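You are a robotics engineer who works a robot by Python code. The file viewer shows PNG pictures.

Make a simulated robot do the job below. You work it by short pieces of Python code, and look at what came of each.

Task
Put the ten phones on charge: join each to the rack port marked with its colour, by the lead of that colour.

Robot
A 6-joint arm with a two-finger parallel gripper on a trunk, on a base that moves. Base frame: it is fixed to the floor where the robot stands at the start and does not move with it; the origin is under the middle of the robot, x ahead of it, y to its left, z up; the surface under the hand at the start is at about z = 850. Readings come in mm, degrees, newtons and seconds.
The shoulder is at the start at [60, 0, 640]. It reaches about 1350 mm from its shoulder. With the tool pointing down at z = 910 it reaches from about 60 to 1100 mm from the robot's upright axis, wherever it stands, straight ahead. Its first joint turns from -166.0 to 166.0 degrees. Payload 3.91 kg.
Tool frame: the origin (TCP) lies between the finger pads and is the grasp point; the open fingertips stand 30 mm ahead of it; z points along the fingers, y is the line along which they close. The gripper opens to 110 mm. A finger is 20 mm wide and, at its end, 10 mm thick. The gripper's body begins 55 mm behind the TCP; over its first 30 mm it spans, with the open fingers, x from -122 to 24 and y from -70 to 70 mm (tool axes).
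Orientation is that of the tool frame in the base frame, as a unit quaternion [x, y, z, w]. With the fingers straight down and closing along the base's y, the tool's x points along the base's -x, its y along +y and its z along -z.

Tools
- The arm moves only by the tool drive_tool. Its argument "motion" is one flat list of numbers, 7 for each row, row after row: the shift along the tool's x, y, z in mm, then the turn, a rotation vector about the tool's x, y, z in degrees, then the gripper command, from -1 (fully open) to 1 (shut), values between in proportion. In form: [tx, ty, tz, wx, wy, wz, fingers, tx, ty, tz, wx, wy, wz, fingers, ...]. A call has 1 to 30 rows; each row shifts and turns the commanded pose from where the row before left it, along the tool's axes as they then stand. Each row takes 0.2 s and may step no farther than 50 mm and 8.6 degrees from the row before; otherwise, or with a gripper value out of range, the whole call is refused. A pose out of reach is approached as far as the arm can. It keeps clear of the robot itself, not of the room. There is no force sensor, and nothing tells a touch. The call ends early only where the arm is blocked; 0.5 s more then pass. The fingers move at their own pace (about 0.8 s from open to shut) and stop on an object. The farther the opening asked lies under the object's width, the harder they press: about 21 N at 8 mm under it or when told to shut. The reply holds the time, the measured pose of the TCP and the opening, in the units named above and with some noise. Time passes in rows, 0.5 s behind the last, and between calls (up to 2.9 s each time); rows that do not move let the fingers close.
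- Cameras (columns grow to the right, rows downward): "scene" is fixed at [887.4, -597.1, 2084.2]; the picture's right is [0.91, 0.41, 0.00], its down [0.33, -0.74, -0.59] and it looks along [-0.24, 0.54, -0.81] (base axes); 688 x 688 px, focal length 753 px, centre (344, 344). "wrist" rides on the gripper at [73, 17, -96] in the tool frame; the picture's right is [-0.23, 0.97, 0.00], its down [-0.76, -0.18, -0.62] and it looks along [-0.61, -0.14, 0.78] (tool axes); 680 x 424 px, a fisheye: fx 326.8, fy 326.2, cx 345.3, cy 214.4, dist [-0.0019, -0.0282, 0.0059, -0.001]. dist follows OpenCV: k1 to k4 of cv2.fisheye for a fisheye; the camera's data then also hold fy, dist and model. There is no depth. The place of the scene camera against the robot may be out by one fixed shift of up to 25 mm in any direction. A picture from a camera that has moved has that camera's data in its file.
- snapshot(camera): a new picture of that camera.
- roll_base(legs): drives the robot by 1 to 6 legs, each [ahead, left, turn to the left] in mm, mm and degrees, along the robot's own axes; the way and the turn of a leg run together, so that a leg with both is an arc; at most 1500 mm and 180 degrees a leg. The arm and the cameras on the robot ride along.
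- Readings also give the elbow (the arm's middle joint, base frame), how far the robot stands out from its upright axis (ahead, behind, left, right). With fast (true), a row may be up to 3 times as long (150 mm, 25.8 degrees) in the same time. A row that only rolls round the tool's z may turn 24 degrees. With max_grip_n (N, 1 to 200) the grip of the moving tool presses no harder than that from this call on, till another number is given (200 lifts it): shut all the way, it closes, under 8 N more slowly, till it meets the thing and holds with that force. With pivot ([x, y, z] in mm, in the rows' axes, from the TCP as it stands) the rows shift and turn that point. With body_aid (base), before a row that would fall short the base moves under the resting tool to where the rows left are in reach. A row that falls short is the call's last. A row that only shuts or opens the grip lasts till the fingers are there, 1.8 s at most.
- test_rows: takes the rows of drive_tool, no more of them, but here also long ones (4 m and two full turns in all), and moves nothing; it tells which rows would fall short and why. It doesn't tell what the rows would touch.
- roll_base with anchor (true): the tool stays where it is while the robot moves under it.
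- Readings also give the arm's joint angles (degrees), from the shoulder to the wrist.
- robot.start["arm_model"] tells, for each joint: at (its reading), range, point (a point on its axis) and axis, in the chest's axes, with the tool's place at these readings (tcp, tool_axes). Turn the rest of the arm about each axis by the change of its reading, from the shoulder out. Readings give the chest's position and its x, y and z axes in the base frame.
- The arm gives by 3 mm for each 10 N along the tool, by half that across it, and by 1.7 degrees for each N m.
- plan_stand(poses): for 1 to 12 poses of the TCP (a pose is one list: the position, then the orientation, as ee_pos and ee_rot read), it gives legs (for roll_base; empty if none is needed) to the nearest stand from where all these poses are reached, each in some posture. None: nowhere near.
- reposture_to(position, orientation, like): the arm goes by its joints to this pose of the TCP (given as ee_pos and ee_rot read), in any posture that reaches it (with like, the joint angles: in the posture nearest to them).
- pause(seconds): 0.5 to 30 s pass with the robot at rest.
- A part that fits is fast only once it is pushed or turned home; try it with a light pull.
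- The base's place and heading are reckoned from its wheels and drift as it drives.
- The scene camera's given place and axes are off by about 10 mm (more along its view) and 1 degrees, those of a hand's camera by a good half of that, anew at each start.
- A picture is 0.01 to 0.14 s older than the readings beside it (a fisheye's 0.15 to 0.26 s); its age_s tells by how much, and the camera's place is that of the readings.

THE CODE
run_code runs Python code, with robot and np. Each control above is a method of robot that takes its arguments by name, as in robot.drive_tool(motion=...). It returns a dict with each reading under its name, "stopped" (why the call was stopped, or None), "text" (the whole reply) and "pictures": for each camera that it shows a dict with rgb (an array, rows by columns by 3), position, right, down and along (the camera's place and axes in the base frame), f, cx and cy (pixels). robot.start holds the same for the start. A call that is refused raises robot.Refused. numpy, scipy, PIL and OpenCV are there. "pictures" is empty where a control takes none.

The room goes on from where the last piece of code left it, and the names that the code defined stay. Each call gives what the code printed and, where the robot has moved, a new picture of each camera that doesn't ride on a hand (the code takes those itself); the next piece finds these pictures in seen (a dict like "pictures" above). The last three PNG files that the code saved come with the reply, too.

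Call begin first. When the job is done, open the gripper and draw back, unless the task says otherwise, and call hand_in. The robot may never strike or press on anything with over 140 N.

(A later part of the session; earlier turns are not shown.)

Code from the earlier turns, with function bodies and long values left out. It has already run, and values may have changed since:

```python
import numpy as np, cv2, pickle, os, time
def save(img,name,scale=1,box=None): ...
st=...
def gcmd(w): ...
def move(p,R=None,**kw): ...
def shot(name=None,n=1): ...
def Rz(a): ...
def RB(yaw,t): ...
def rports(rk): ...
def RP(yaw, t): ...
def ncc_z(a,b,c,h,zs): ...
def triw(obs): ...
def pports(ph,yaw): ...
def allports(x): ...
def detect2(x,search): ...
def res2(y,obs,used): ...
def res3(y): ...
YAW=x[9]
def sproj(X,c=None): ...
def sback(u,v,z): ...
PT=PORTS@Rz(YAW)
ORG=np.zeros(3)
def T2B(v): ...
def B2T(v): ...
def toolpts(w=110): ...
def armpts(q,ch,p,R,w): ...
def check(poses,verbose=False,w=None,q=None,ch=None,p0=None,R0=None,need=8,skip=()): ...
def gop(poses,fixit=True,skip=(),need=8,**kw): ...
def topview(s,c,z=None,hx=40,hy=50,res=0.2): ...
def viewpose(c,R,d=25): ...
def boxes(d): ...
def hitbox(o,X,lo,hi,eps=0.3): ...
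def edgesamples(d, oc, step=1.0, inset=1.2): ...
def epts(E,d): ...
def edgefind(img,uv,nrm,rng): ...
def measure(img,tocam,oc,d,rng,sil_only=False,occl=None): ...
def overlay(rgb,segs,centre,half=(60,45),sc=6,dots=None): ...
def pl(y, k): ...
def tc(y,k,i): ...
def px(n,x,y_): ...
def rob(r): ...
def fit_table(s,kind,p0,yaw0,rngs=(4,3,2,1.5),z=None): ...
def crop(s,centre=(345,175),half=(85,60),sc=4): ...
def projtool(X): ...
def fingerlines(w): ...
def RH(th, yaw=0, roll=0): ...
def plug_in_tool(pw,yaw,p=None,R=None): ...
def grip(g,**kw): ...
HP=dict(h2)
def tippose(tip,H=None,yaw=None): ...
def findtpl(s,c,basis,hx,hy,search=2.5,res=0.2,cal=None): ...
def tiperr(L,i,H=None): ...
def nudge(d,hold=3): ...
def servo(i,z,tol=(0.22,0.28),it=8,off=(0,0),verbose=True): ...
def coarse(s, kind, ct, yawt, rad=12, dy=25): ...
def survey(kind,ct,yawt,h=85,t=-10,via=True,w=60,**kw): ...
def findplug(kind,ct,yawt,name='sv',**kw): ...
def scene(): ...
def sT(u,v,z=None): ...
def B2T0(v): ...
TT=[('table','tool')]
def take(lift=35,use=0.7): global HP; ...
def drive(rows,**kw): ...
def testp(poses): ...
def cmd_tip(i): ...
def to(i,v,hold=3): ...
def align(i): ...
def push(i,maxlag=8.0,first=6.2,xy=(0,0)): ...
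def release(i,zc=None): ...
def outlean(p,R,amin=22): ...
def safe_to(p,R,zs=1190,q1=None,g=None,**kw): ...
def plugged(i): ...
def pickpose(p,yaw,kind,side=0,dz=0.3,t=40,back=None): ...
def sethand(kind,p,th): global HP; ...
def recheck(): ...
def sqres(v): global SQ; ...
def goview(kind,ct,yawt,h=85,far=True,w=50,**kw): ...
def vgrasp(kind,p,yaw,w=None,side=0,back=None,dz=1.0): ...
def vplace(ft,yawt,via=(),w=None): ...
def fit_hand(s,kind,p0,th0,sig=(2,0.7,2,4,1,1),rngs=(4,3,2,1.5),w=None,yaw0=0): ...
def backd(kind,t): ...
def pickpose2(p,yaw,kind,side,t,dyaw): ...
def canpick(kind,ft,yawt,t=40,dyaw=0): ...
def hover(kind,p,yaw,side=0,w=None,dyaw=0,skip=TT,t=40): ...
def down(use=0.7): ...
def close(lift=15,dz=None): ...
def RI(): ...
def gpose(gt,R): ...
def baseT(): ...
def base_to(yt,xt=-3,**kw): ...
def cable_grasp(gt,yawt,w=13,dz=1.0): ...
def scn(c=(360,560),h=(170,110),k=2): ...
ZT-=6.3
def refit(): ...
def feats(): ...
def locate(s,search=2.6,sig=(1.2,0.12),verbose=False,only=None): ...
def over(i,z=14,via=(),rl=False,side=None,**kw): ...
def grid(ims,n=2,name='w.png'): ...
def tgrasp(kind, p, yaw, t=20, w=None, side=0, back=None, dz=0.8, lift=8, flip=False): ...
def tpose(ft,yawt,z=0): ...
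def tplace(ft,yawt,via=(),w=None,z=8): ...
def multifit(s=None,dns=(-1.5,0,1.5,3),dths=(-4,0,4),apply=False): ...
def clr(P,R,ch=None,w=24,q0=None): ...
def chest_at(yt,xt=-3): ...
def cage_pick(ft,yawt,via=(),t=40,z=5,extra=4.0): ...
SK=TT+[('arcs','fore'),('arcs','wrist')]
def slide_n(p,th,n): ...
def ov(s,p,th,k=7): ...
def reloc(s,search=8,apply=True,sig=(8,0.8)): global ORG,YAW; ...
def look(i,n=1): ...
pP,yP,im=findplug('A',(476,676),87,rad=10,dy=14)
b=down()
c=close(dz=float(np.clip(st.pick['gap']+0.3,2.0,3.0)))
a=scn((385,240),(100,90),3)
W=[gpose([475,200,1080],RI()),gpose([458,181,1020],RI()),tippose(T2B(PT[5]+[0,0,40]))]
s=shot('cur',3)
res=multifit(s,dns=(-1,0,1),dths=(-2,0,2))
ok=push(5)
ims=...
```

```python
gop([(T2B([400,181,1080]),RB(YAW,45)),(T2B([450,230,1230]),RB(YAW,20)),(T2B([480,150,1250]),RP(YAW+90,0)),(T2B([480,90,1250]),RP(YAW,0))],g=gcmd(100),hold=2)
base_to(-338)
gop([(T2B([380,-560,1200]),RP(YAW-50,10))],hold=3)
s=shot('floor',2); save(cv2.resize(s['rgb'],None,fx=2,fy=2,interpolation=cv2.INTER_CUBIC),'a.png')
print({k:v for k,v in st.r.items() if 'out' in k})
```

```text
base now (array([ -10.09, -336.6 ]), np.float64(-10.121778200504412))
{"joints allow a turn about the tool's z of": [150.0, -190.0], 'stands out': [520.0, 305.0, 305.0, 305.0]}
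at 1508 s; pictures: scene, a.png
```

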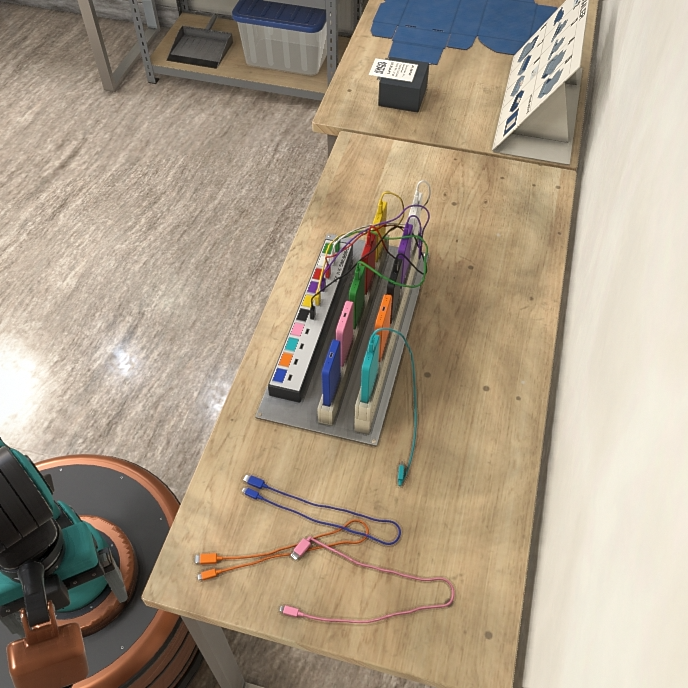

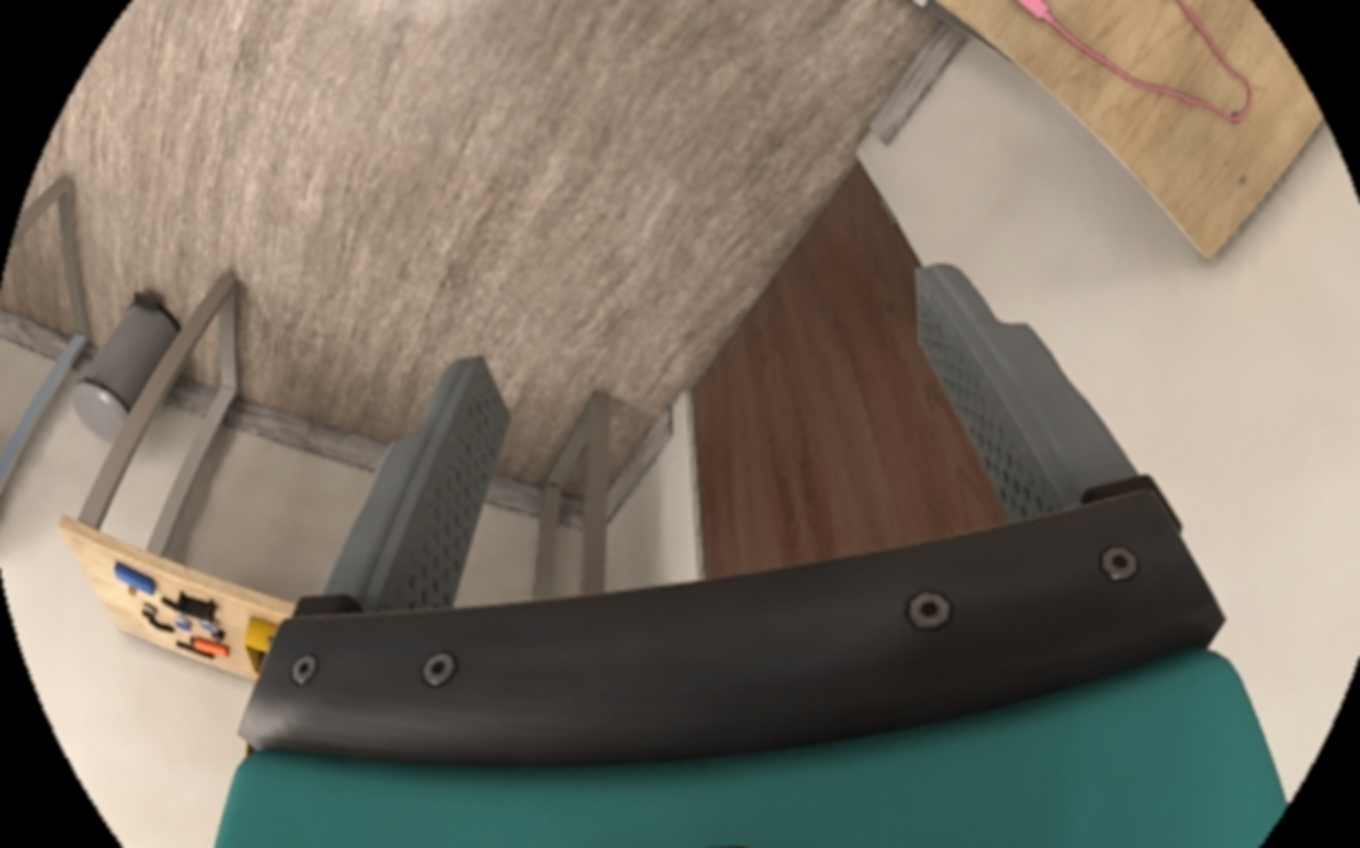

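```python
sc=scene()
for nm,uv in dict(blueA=(253,482),blueC=(249,492),orA=(207,558),orC=(207,574),pinkA=(301,548),pinkC=(290,610),tealA=(402,473)).items(): print(nm,sT(*uv))
for yb in(-450,-580,-700):
  ch=chest_at(yb)
  for nm,ft,ys in (('blueC',(432,-232),(168,150,130)),('orC',(420,-397),(203,180,150,120)),('pinkC',(570,-412),(175,150))):
    out=[]
    for y0 in ys:
        P,R=pickpose2(T2B([ft[0],ft[1],0]),YAW+y0,'C',0,40,0); q,k,c=clr(P,R,ch); out.append('%d:%s-%s %.0f j5 %.0f j6 %.0f j7 %.0f|'%(y0,k[0][0],k[0][1],c,q[3],q[4],q[5]) if q is not None else 'none')
    print(yb,nm,' '.join(out))
```

```text
blueA [ 451.4  -215.34  854.8 ]
blueC [ 450.94 -235.37  854.8 ]
orA [ 423.06 -366.12  854.8 ]
orC [ 432.86 -391.4   854.8 ]
pinkA [ 568.77 -309.15  854.8 ]
pinkC [ 581.72 -411.68  854.8 ]
tealA [ 702.31 -129.67  854.8 ]
-450 blueC 168:table-cam 33 j5 20 j6 99 j7 -151| 150:table-cam 33 j5 28 j6 94 j7 -139| 130:table-cam 33 j5 35 j6 86 j7 -127|
-450 orC 203:table-cam 33 j5 -6 j6 104 j7 172| 180:table-cam 33 j5 5 j6 104 j7 -173| 150:table-cam 40 j5 18 j6 100 j7 -154| 120:table-flange 67 j5 30 j6 92 j7 -136|
-450 pinkC 175:table-cam 33 j5 5 j6 106 j7 -172| 150:table-cam 48 j5 17 j6 102 j7 -155|
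-580 blueC 168:table-cam 33 j5 26 j6 96 j7 -141| 150:table-cam 33 j5 33 j6 88 j7 -130| 130:table-cam 33 j5 40 j6 78 j7 -117|
-580 orC 203:table-cam 33 j5 2 j6 104 j7 -177| 180:table-cam 33 j5 13 j6 102 j7 -161| 150:table-cam 40 j5 26 j6 95 j7 -142| 120:table-flange 67 j5 37 j6 84 j7 -123|
-580 pinkC 175:table-cam 33 j5 12 j6 105 j7 -162| 150:table-cam 48 j5 24 j6 98 j7 -145|
-700 blueC 168:table-cam 33 j5 30 j6 94 j7 -133| 150:table-cam 33 j5 37 j6 85 j7 -122| 130:table-cam 33 j5 42 j6 73 j7 -109|
-700 orC 203:table-cam 33 j5 9 j6 104 j7 -167| 180:table-cam 33 j5 20 j6 100 j7 -152| 150:table-cam 40 j5 32 j6 90 j7 -132| 120:table-flange 67 j5 41 j6 75 j7 -113|
-700 pinkC 175:table-cam 33 j5 18 j6 104 j7 -153| 150:table-cam 48 j5 29 j6 95 j7 -136|
at 1508 s; pictures: none, as the robot has not moved
```

```python
gop([(T2B([480,-330,1250]),RP(YAW,0))],hold=1)
base_to(-650)
safe_to(T2B([440,20,1090]),RB(YAW,45),zs=1230,g=gcmd(100))
print(st.r['joint angles'])
s=shot('cur',3); L=reloc(s,search=12); print(YAW,ORG); locate(shot('cur',2),verbose=True); save(s['rgb'],'a.png')
```

```text
base now (array([   0.35, -648.36]), np.float64(-10.321778200504413))
[-81.2, 11.7, 0.0, 80.4, -43.7, 75.0, -102.0]
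reloc shift [ 2.37 -6.96  0.06 -0.02 -0.01  0.1 ] marks 11 0
9.823021925793006 [-4.27  7.23  0.  ]
[-0.05  0.1   0.01 -0.03 -0.01 -0.02] {'slot0': [-0.03, -0.0], 'slot1': [-0.01, -0.02], 'slot2': [-0.04, 0.05], 'slot3': [-0.02, 0.05], 'sq0': [0.11, -0.13], 'sq1': [0.09, -0.05], 'sq2': [0.1, 0.12], 'sq4': [0.14, 0.0], 'port10': [-0.01, -0.02], 'dots10-1': [0.12, -0.01], 'dots10+1': [0.1, 0.04], 'port11': [-0.07, -0.05], 'dots11-1': [0.0, 0.04], 'dots11+1': [-0.01, -0.01]}
at 1526 s; pictures: scene, a.png
```

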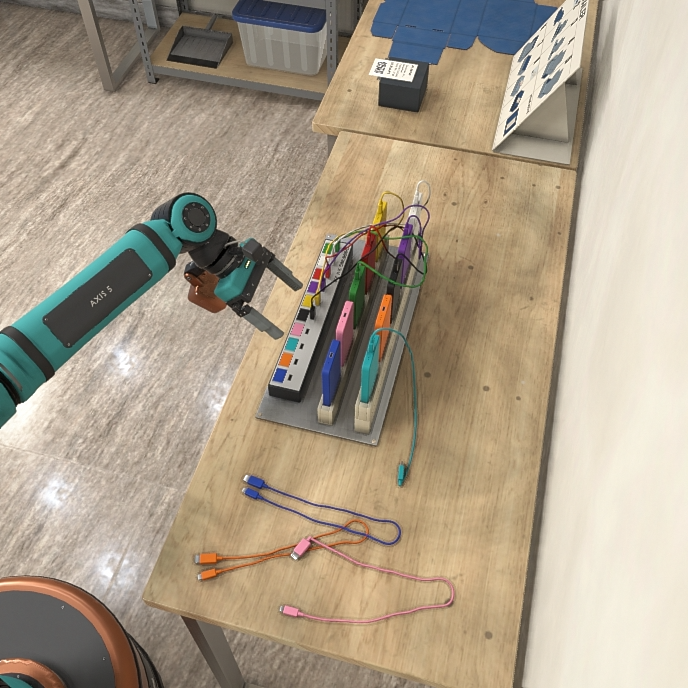

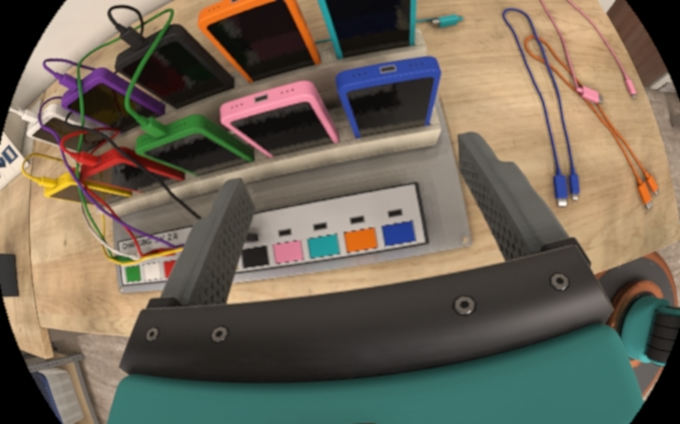

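```python
gop([(T2B([430,-120,1110]),RB(YAW,25)),(T2B([440,-222,1010]),RP(YAW+168,0)),(T2B([440,-222,ZT+85]),RP(YAW+168,0))],g=gcmd(70),hold=3,skip=TT)
pC,yC,im1=findplug('C',(451,-235),168,rad=8,dy=12)
pA,yA,im2=findplug('A',(451,-215),168,rad=8,dy=12)
s=st.shots['sv']
grid([im1,im2,s['rgb'],topview(s,(460,-225),hx=50,hy=60,res=0.22)],2)
```

```text
plug C front T [ 445.5  -234.16  853.95] yawT 169.1 coarse [ 444.89 -233.7   855.52] 168 94
plug A front T [ 443.13 -212.04  854.45] yawT 171.8 coarse [ 442.71 -211.82  856.27] 172 102
at 1530 s; pictures: scene, w.png
```

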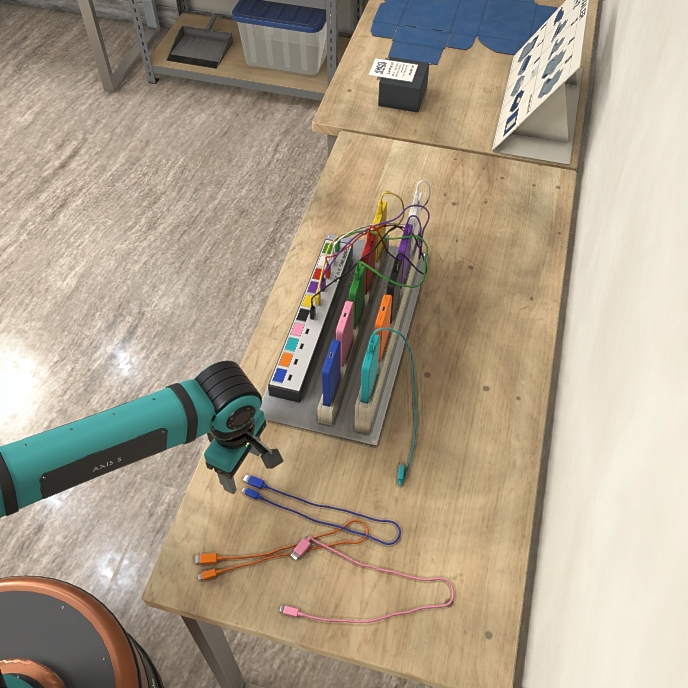

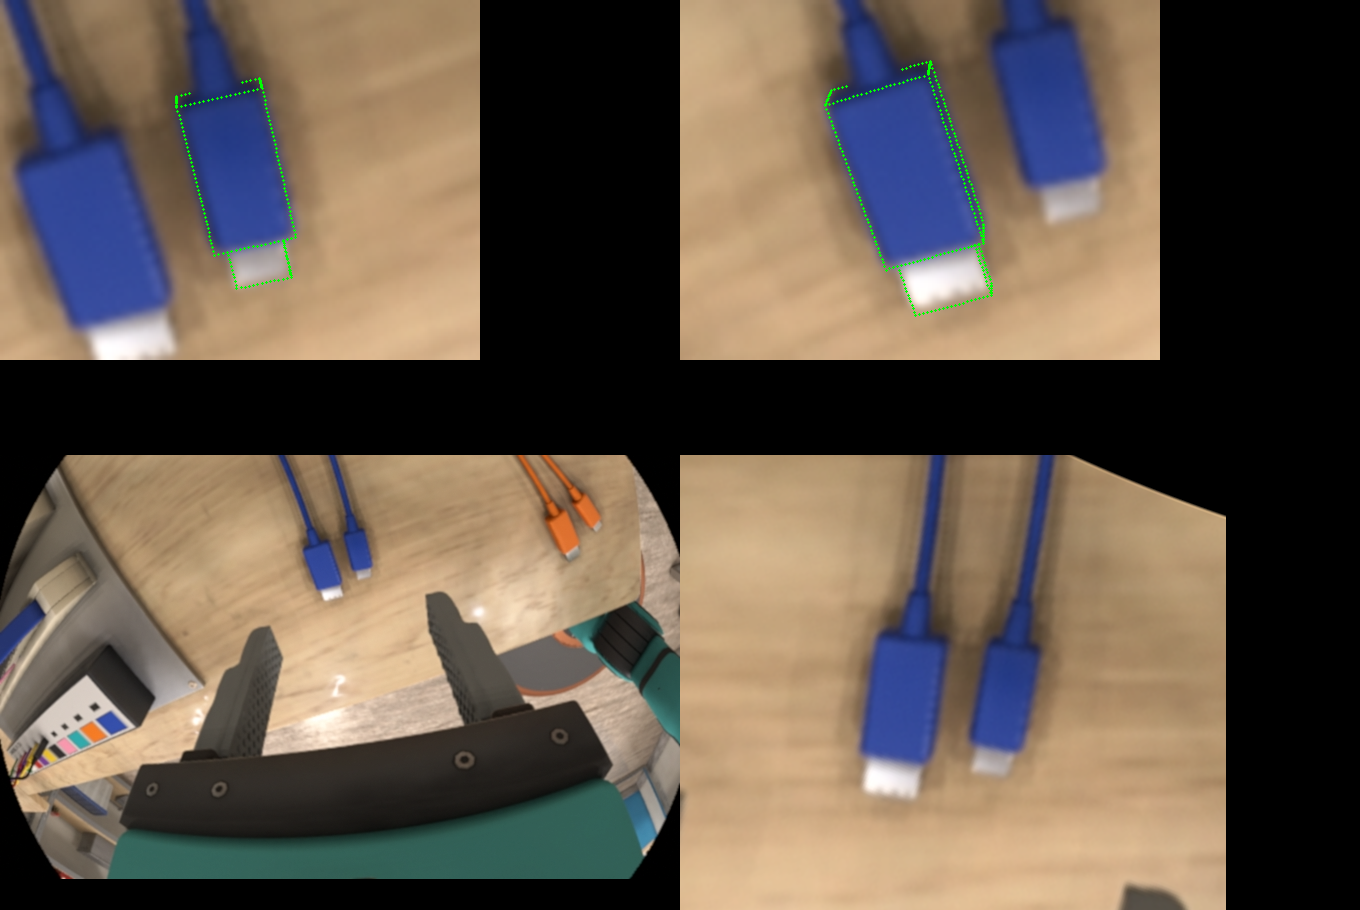

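```python
ims=tgrasp('A',pA,yA,t=0,w=16.5,back=-14,dz=0.6,lift=3)
gop([tpose((448,-178),160,2)],skip=TT,step=8,hold=2); move(tpose((448,-178),160,0.3)[0],hold=2); grip(gcmd(22)); move(st.p+[0,0,30],step=10)
gop([(T2B([447,-232,ZT+85]),RP(YAW+168,0))],g=gcmd(50),hold=3,skip=TT)
pC,yC,im1=findplug('C',(457,-236),169,rad=8,dy=12)
P,R=pickpose2(pC,yC,'C',0,40,0); print(clr(P,R)[:2]); print(testp([(P+[0,0,30],RP(yC,35)),(P,R)]))
grid(ims+[im1,topview(st.shots['sv'],(460,-210),hx=50,hy=60,res=0.25)],2)
```

```text
opening 11.1
plug C front T [ 445.14 -233.83  853.95] yawT 169.2 coarse [ 444.19 -233.51  855.52] 169 108
(array([ -46.87,   10.65,  102.98,   28.45,   95.21, -137.25]), (('table', np.str_('cam')), 33.3))
every row is in reach
at 1541 s; pictures: scene, w.png
```

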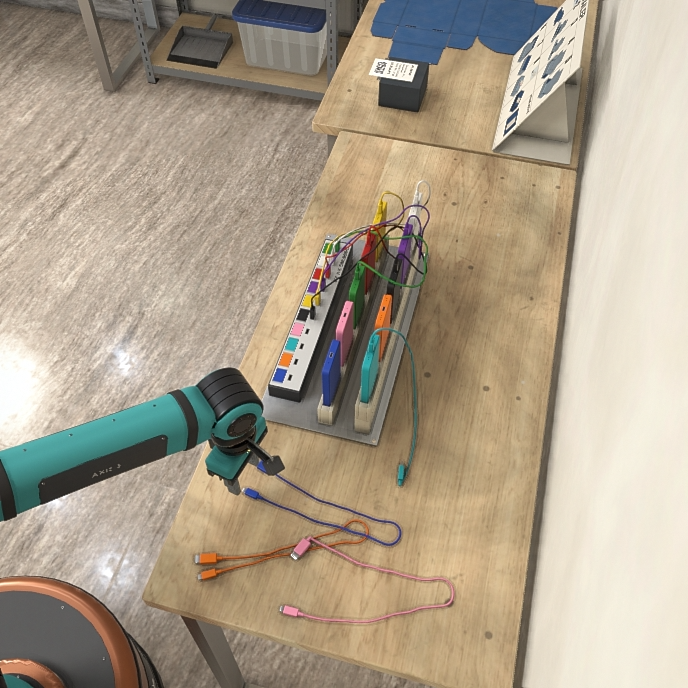

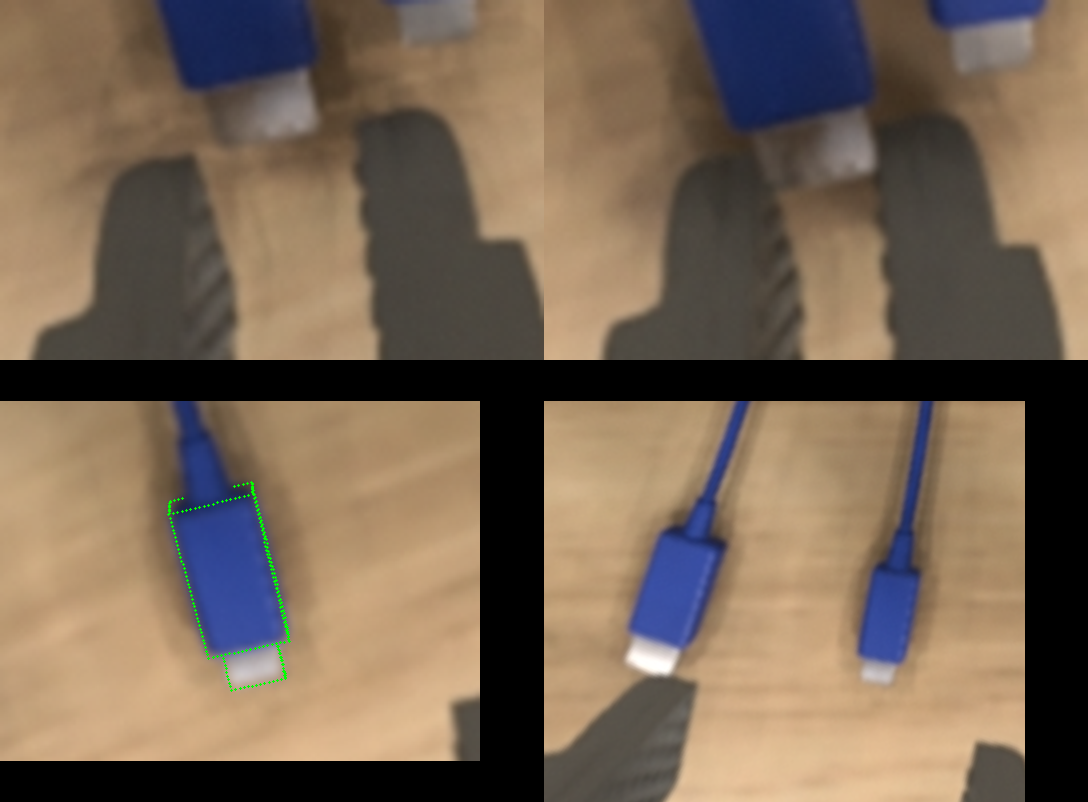

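```python
a=hover('C',pC,yC); b=down(); c=close(dz=float(np.clip(st.pick['gap']+0.3,2.0,3.0))); res=multifit(dns=(-1,0,1.5),dths=(-2,2))
grid([a,b,c,res[0]['im']],2)
```

```text
hover: plug seen off by [ 0.44 -0.34 -0.05] yaw 0.1 read [-2.56  0.61 -0.31] [-47.0, 9.9, 0.0, 102.5, 28.6, 96.1, -136.6]
before closing: gap 1.1 [ 0.3   0.23  0.63 -1.6  -0.53 -3.49]
opening 11.5 11.5 a 16.0 in hand [ 0.17  0.16 -0.13 -1.78  0.22 -0.29]
24.3 p [-4.68  0.11 38.3 ] th 47.9 a 16.5 n 3.7 [ 0.2  -0.29]
24.3 p [-4.63  0.1  38.2 ] th 48.1 a 16.4 n 3.7 [ 0.17 -0.3 ]
20.3 p [-4.66  0.04 38.25] th 50.4 a 16.6 n 3.0 [ 0.05 -0.31]
16.7 p [-4.6   0.21 38.18] th 43.4 a 16.0 n 5.0 [ 0.26 -0.16]
12.3 p [-5.64 -0.01 36.91] th 51.8 a 16.6 n 4.2 [-0.14 -0.19]
at 1549 s; pictures: scene, w.png
```

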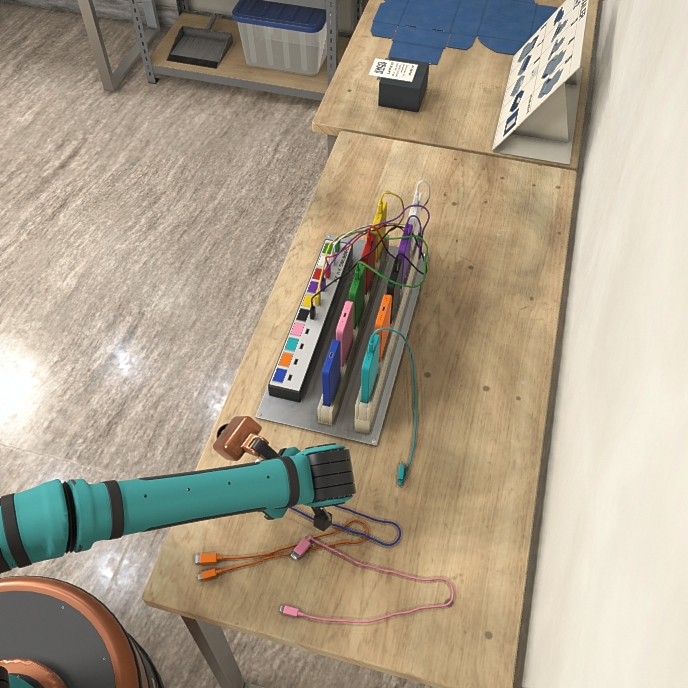

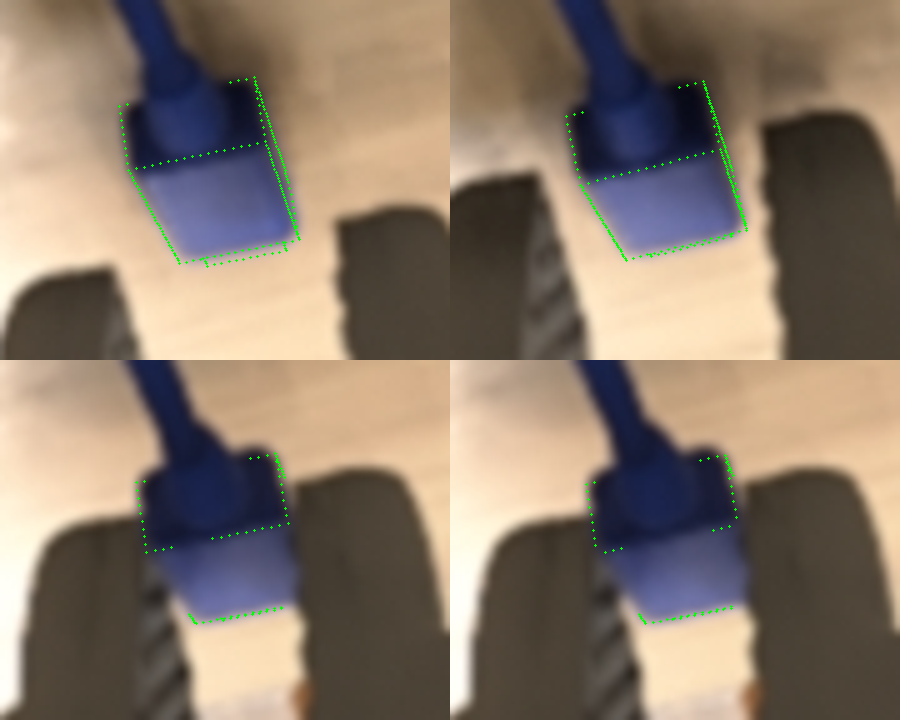

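```python
sethand('C',res[2]['p'],50.6)
W=[gpose([470,-235,940],RP(YAW+169,25)),gpose([510,-200,1040],RB(YAW-8,5)),gpose([535,-120,1090],RB(YAW-4,35)),gpose([542,-60,1080],RI())]
print(testp(W)); gop(W,skip=SK,step=20,hold=3)
s=shot('cur',3); res=multifit(s,dns=(-1,0,1),dths=(-2,0,2))
grid([scn((340,440),(130,130),2),s['rgb'],res[0]['im'],ov(s,HP['p'],50.6)],2)
```

```text
every row is in reach
20.8 p [-4.68 -0.08 38.32] th 49.2 a 16.5 n 3.3 [ 0.36 -0.25]
20.8 p [-4.74 -0.16 38.42] th 49.2 a 16.7 n 3.3 [ 0.21 -0.22]
20.4 p [-4.66 -0.13 38.25] th 49.4 a 16.5 n 3.3 [ 0.24 -0.24]
20.1 p [-4.77 -0.23 38.43] th 49.4 a 16.7 n 3.2 [ 0.13 -0.18]
20.0 p [-4.66 -0.22 38.22] th 49.6 a 16.5 n 3.3 [ 0.08 -0.17]
at 1553 s; pictures: scene, w.png
```

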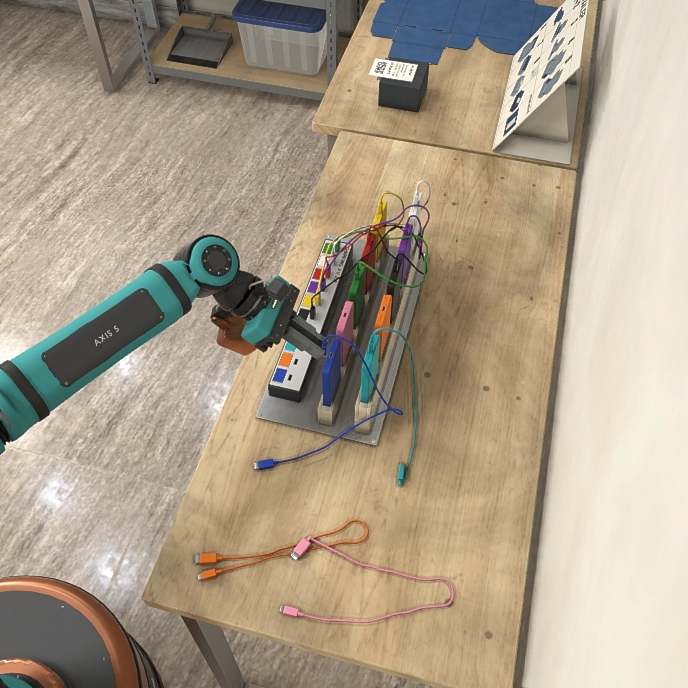

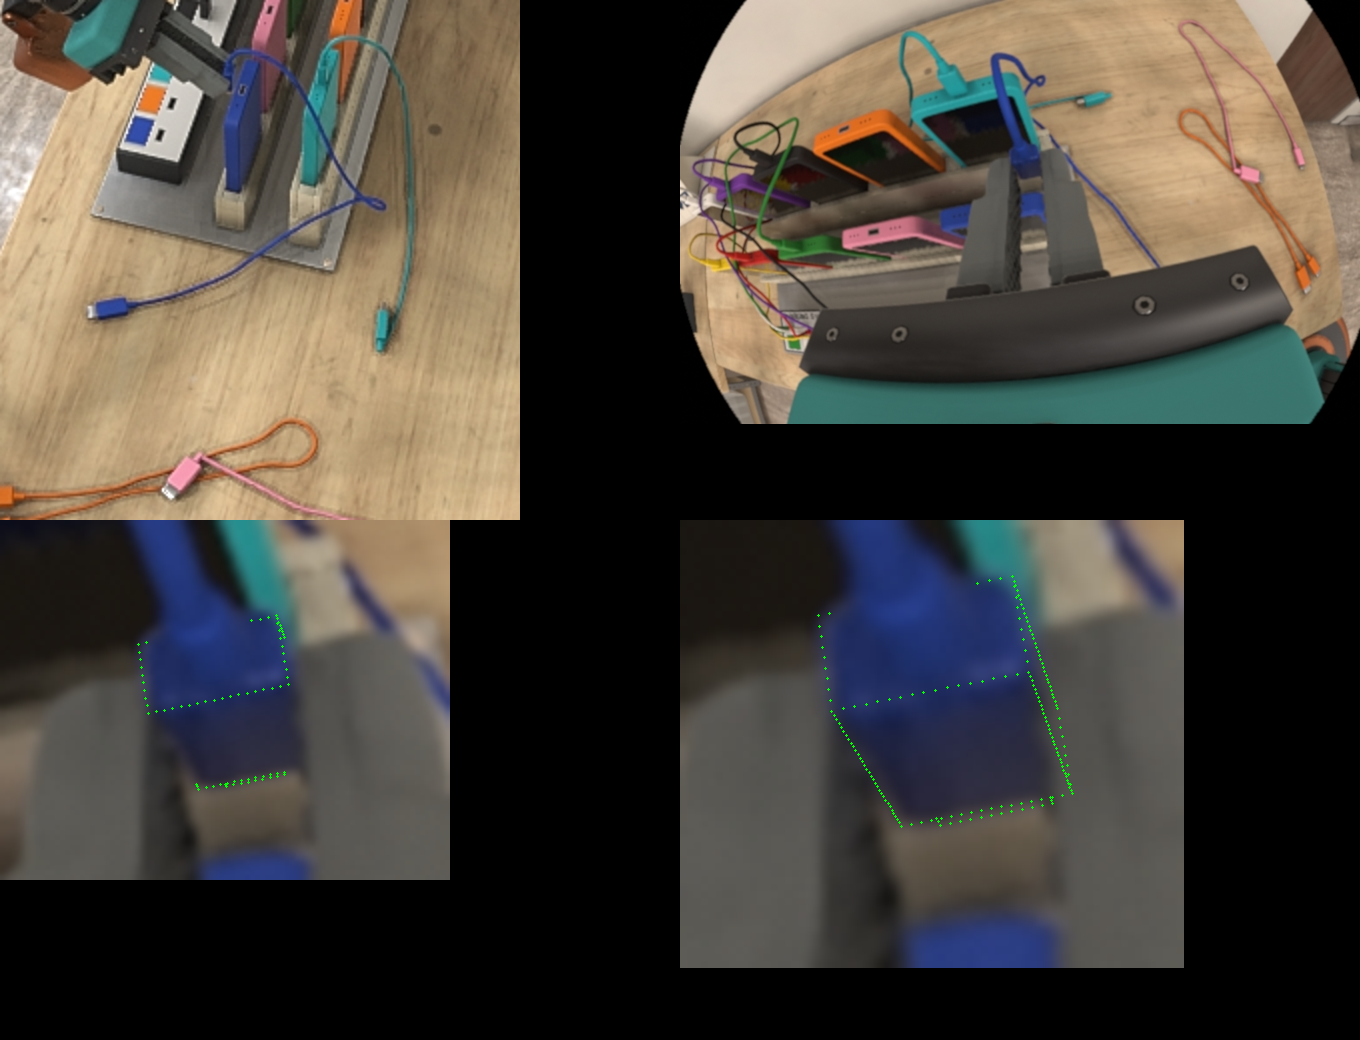

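```python
sethand('C',[-4.67,0,38.3],50.2)
ims=over(10,via=[gpose([542,-22,1070],RI())]); ok=push(10); ims.append(crop(st.s,(345,170),(60,45),5))
if ok: ims+=release(10); plugged(10)
grid(ims,2)
```

```text
aligned [ 0.1  -0.65  1.86] sd [0.15 0.1  0.21] marks 6 0 scatter [0.15 0.37 0.16] rot [ 0.02 -0.25  0.31]
['port11', 'dots11-1', 'dots11+1', 'dots15+1', 'port16', 'dots16-1']
seated 0.8:(0.4 0.1 0.5) -0.7:(0.3 0.3 -0.3) -2.2:(-0.2 0.1 -0.9) -3.7:(0.0 0.2 -1.3) -5.2:(-0.1 0.2 -2.6) -7.2:(-0.5 -0.0 -3.3) -9.2:(-0.5 -0.1 -6.4) -11.2:(-0.5 -0.2 -6.6) -13.2:(-0.2 0.0 -6.7) -15.2:(-0.8 -0.1 -6.6)
at 1571 s; pictures: scene, w.png
```

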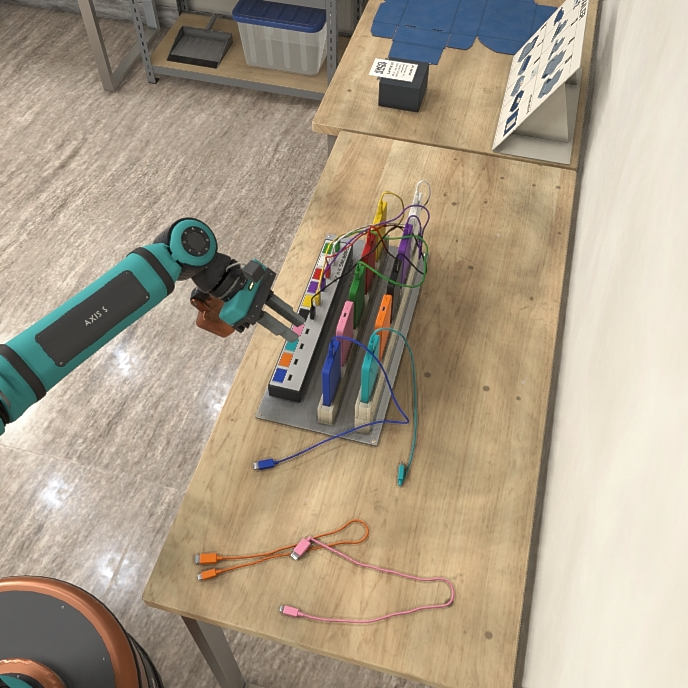

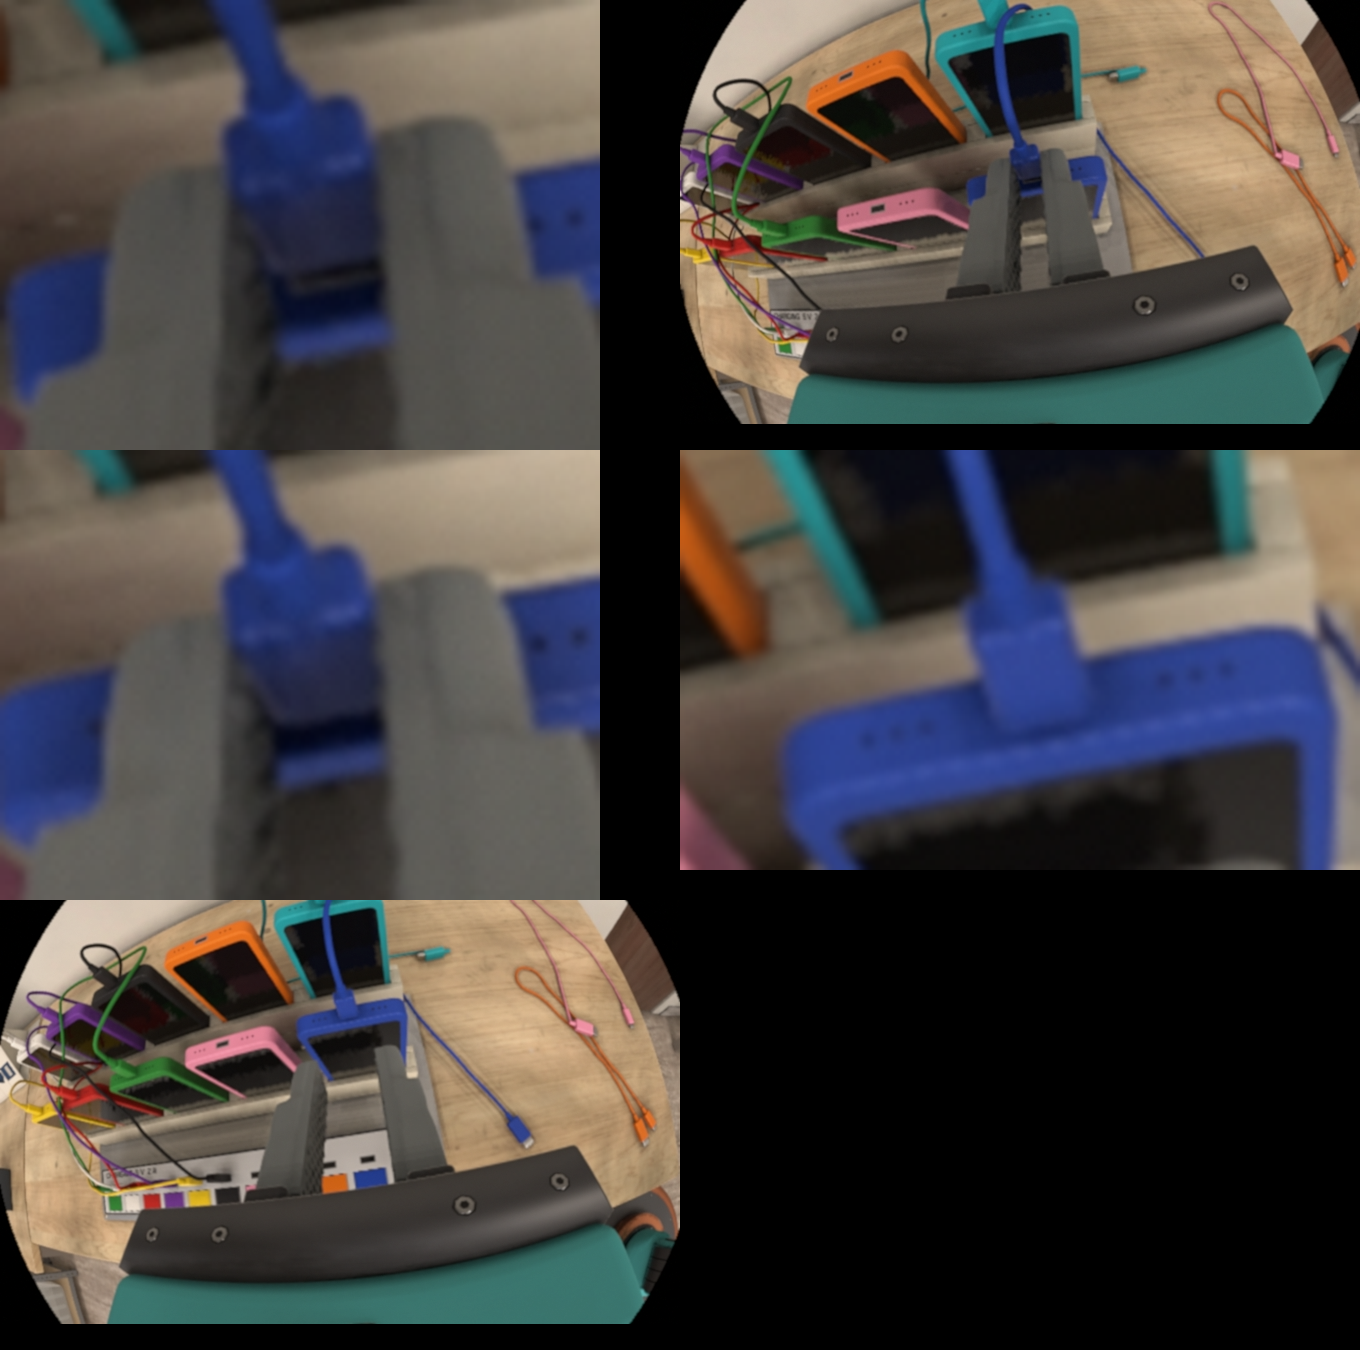

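```python
c=sT(264,465); print(c)
gop([(T2B([440,-100,1110]),RB(YAW,25)),(T2B([445,-180,1010]),RP(YAW+185,0)),(T2B([445,-182,ZT+85]),RP(YAW+185,0))],g=gcmd(60),hold=3,skip=TT)
pA,yA,im2=findplug('A',c[:2]+[5,0],198,rad=10,dy=16)
for dy in(0,-12,-22):
    P,R=pickpose2(pA,yA,'A',0,40,dy); print(dy,clr(P,R)[:2],testp([(P+[0,0,30],RP(yA+dy,35)),(P,R)]))
s=st.shots['sv']
grid([im2,s['rgb'],topview(s,(460,-180),hx=50,hy=60,res=0.22)],2)
```

```text
[ 459.49 -178.52  854.8 ]
plug A front T [ 449.02 -181.71  854.45] yawT 207.3 coarse [ 448.32 -181.52  856.27] 206 103
0 (array([ -56.6 ,   19.67,   90.53,   12.85,  107.78, -161.1 ]), (('far', np.str_('wrist')), -10.4)) would fall short: row 1, 2 (row 1: the arm would meet the robot's body; short by 3.0 mm and 3.0 degrees; no clear posture reaches the last pose from here; it does with the base 100.0 mm ahead and 0.0 to the left; it does with the tool turned by [9.0, 7.0, -10.0] degrees about the base axes; with body_aid the robot looks for a place from which the rows are in reach)
-12 (array([ -54.54,   18.51,   92.22,   18.9 ,  104.73, -151.92]), (('far', np.str_('wrist')), 8.0)) every row is in reach
-22 (array([ -52.93,   17.21,   94.06,   23.56,  101.37, -144.63]), (('hold', np.str_('tool')), 28.3)) every row is in reach
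at 1575 s; pictures: scene, w.png
```

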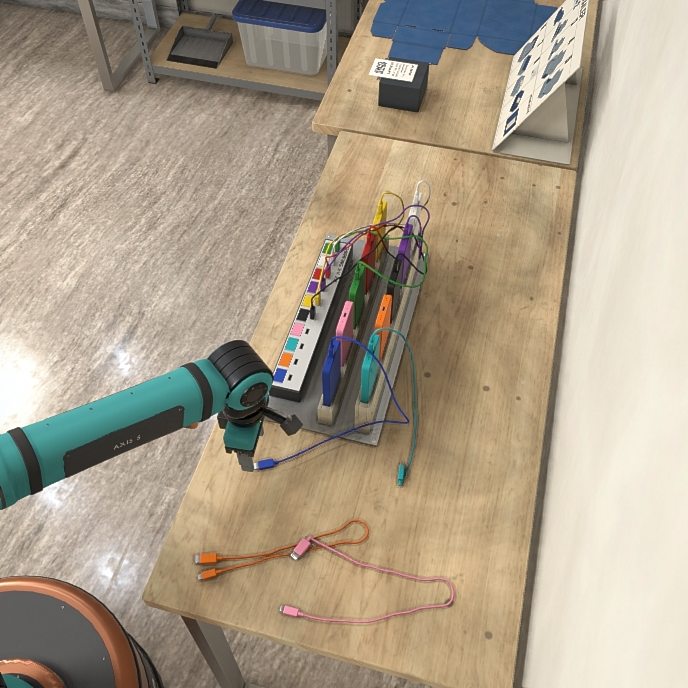

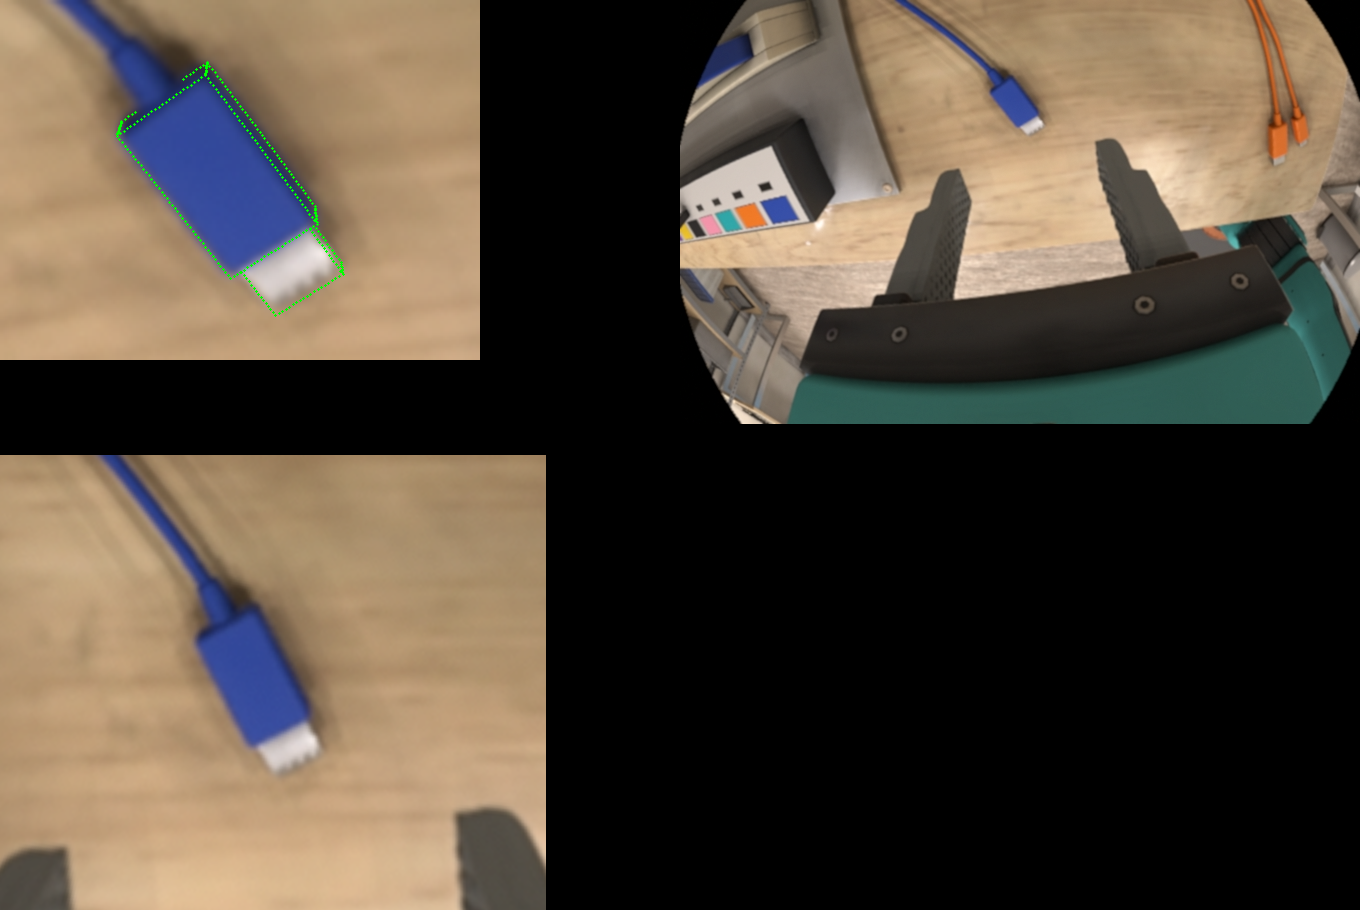

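```python
ims=tgrasp('A',pA,yA,t=12,w=22,back=8.8,dz=0.3,lift=4)
ims.append(cage_pick((450,-192),172,z=3))
grid(ims+[crop(st.shots['pre'],(345,165),(45,36),5)],2)
```

```text
opening 14.7
caged: gap 2.7 [-1.67  2.65 -1.98 -1.5  12.97  0.12] a 17.0 opening 19.2
at 1587 s; pictures: scene, w.png
```

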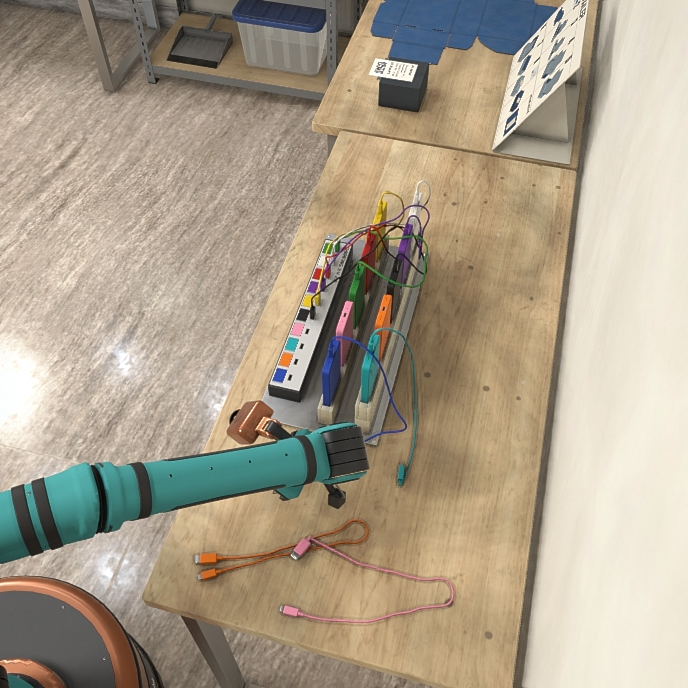

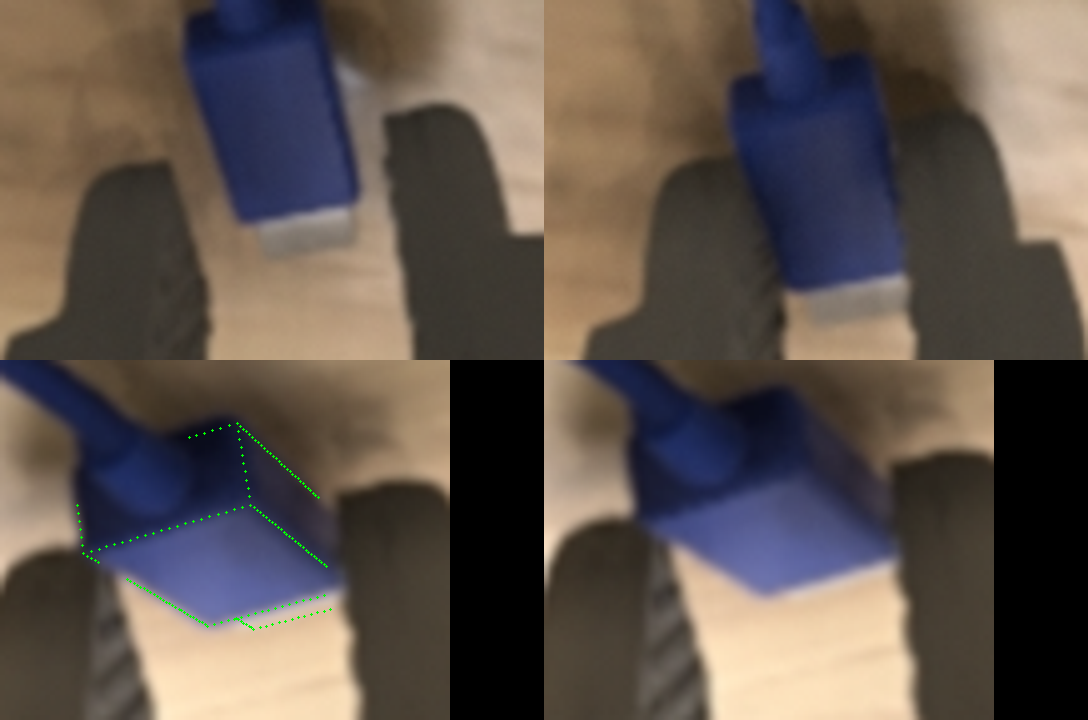

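```python
move(st.p-1.5*Rz(YAW+172)[:,0],hold=2); h0=st.pick['h0']; h0['p']=h0['p']+1.5*RH(50)[:,0]
c=close(dz=2.5); res=multifit(dns=(-1,0,1.5),dths=(-2,2)); sethand('A',res[0]['p'],res[0]['th']+0.3)
W=[gpose([462,-192,930],RP(YAW+172,25)),gpose([470,-160,1000],RB(YAW-6,8)),gpose([460,-90,1000],RB(YAW-2,38)),tippose(T2B(PT[0]+[0,-15,55]))]
print(testp(W)); gop(W,skip=SK,step=18,hold=3)
s=shot('cur',3); reloc(s,sig=(8,0.12)); res2=multifit(s,dns=(-1,0,1),dths=(-2,0,2))
grid([c,res[0]['im'],res2[0]['im'],scn((340,400),(100,90),2),s['rgb']],3)
```

```text
opening 15.0 15.0 a 18.4 in hand [-0.42  0.18 -0.05 -1.15  0.32  0.19]
31.1 p [-6.06  0.19 38.37] th 48.8 a 17.6 n 4.3 [0.3  0.22]
31.1 p [-6.27  0.09 38.63] th 51.2 a 18.1 n 3.5 [0.33 0.19]
30.9 p [-6.1   0.18 38.47] th 48.7 a 17.7 n 4.3 [0.29 0.2 ]
30.3 p [-5.37 -0.12 39.03] th 46.8 a 17.4 n 3.9 [-0.35  0.13]
26.7 p [-6.06  0.16 38.42] th 47.9 a 17.6 n 4.5 [0.16 0.16]
every row is in reach
reloc shift [-0.78  0.04  0.28 -0.03 -0.01  0.09] marks 7 0
31.5 p [-6.06  0.21 37.85] th 50.5 a 17.4 n 4.2 [0.46 0.05]
31.4 p [-6.12  0.23 37.95] th 50.3 a 17.5 n 4.2 [0.56 0.07]
30.8 p [-6.01  0.12 37.75] th 50.2 a 17.3 n 4.3 [0.26 0.1 ]
30.8 p [-6.01  0.2  37.74] th 50.2 a 17.3 n 4.3 [0.44 0.1 ]
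30.4 p [-6.08  0.14 37.93] th 50.1 a 17.4 n 4.2 [0.33 0.13]
at 1596 s; pictures: scene, w.png
```

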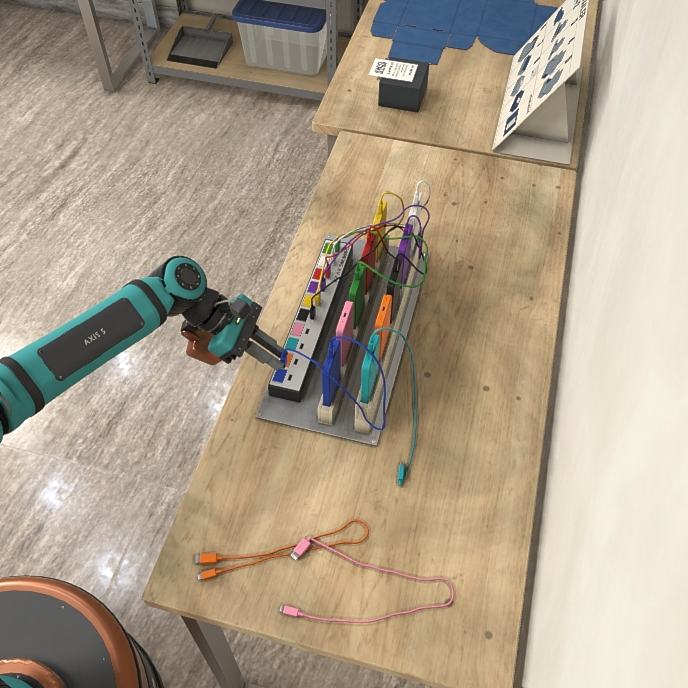

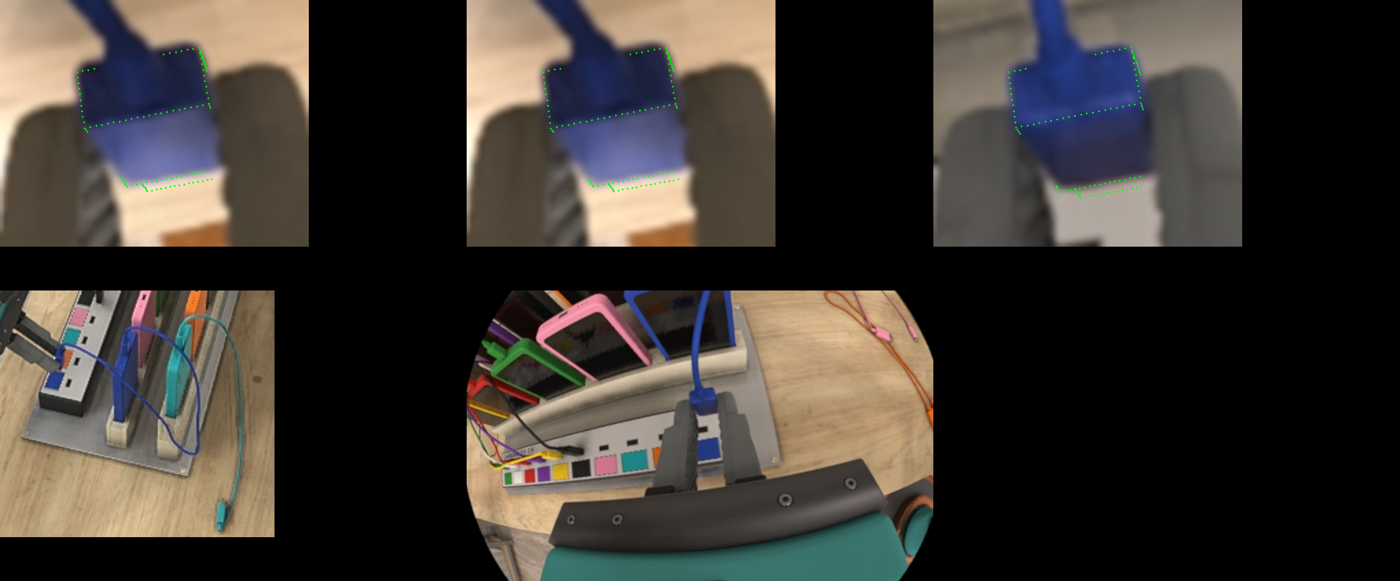

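```python
sethand('A',[-6.15,0,38.1],50.4)
ims=over(0); ok=push(0); ims.append(crop(st.s,(345,170),(60,45),5))
if ok: ims+=release(0); plugged(0)
grid(ims,2)
```

```text
aligned [ 0.19 -0.17  2.6 ] sd [0.19 0.24 0.48] marks 5 0 scatter [0.29 0.21 0.33] rot [-0.16  0.16  0.21]
['slot2', 'slot3', 'sq2', 'sq4', 'sq5']
seated 0.8:(-0.1 -0.2 0.6) -0.7:(-0.3 -0.6 -0.3) -2.2:(-0.1 -0.3 -2.1) -3.7:(-0.1 -0.2 -2.9) -5.2:(-0.1 -0.3 -3.9) -7.2:(-0.1 -0.3 -4.9) -9.2:(-0.0 -0.2 -6.9) -11.2:(0.1 -0.1 -9.4) -13.2:(0.1 -0.1 -9.8) -15.2:(0.2 -0.0 -10.0) -17.2:(0.2 -0.0 -10.0)
at 1615 s; pictures: scene, w.png
```

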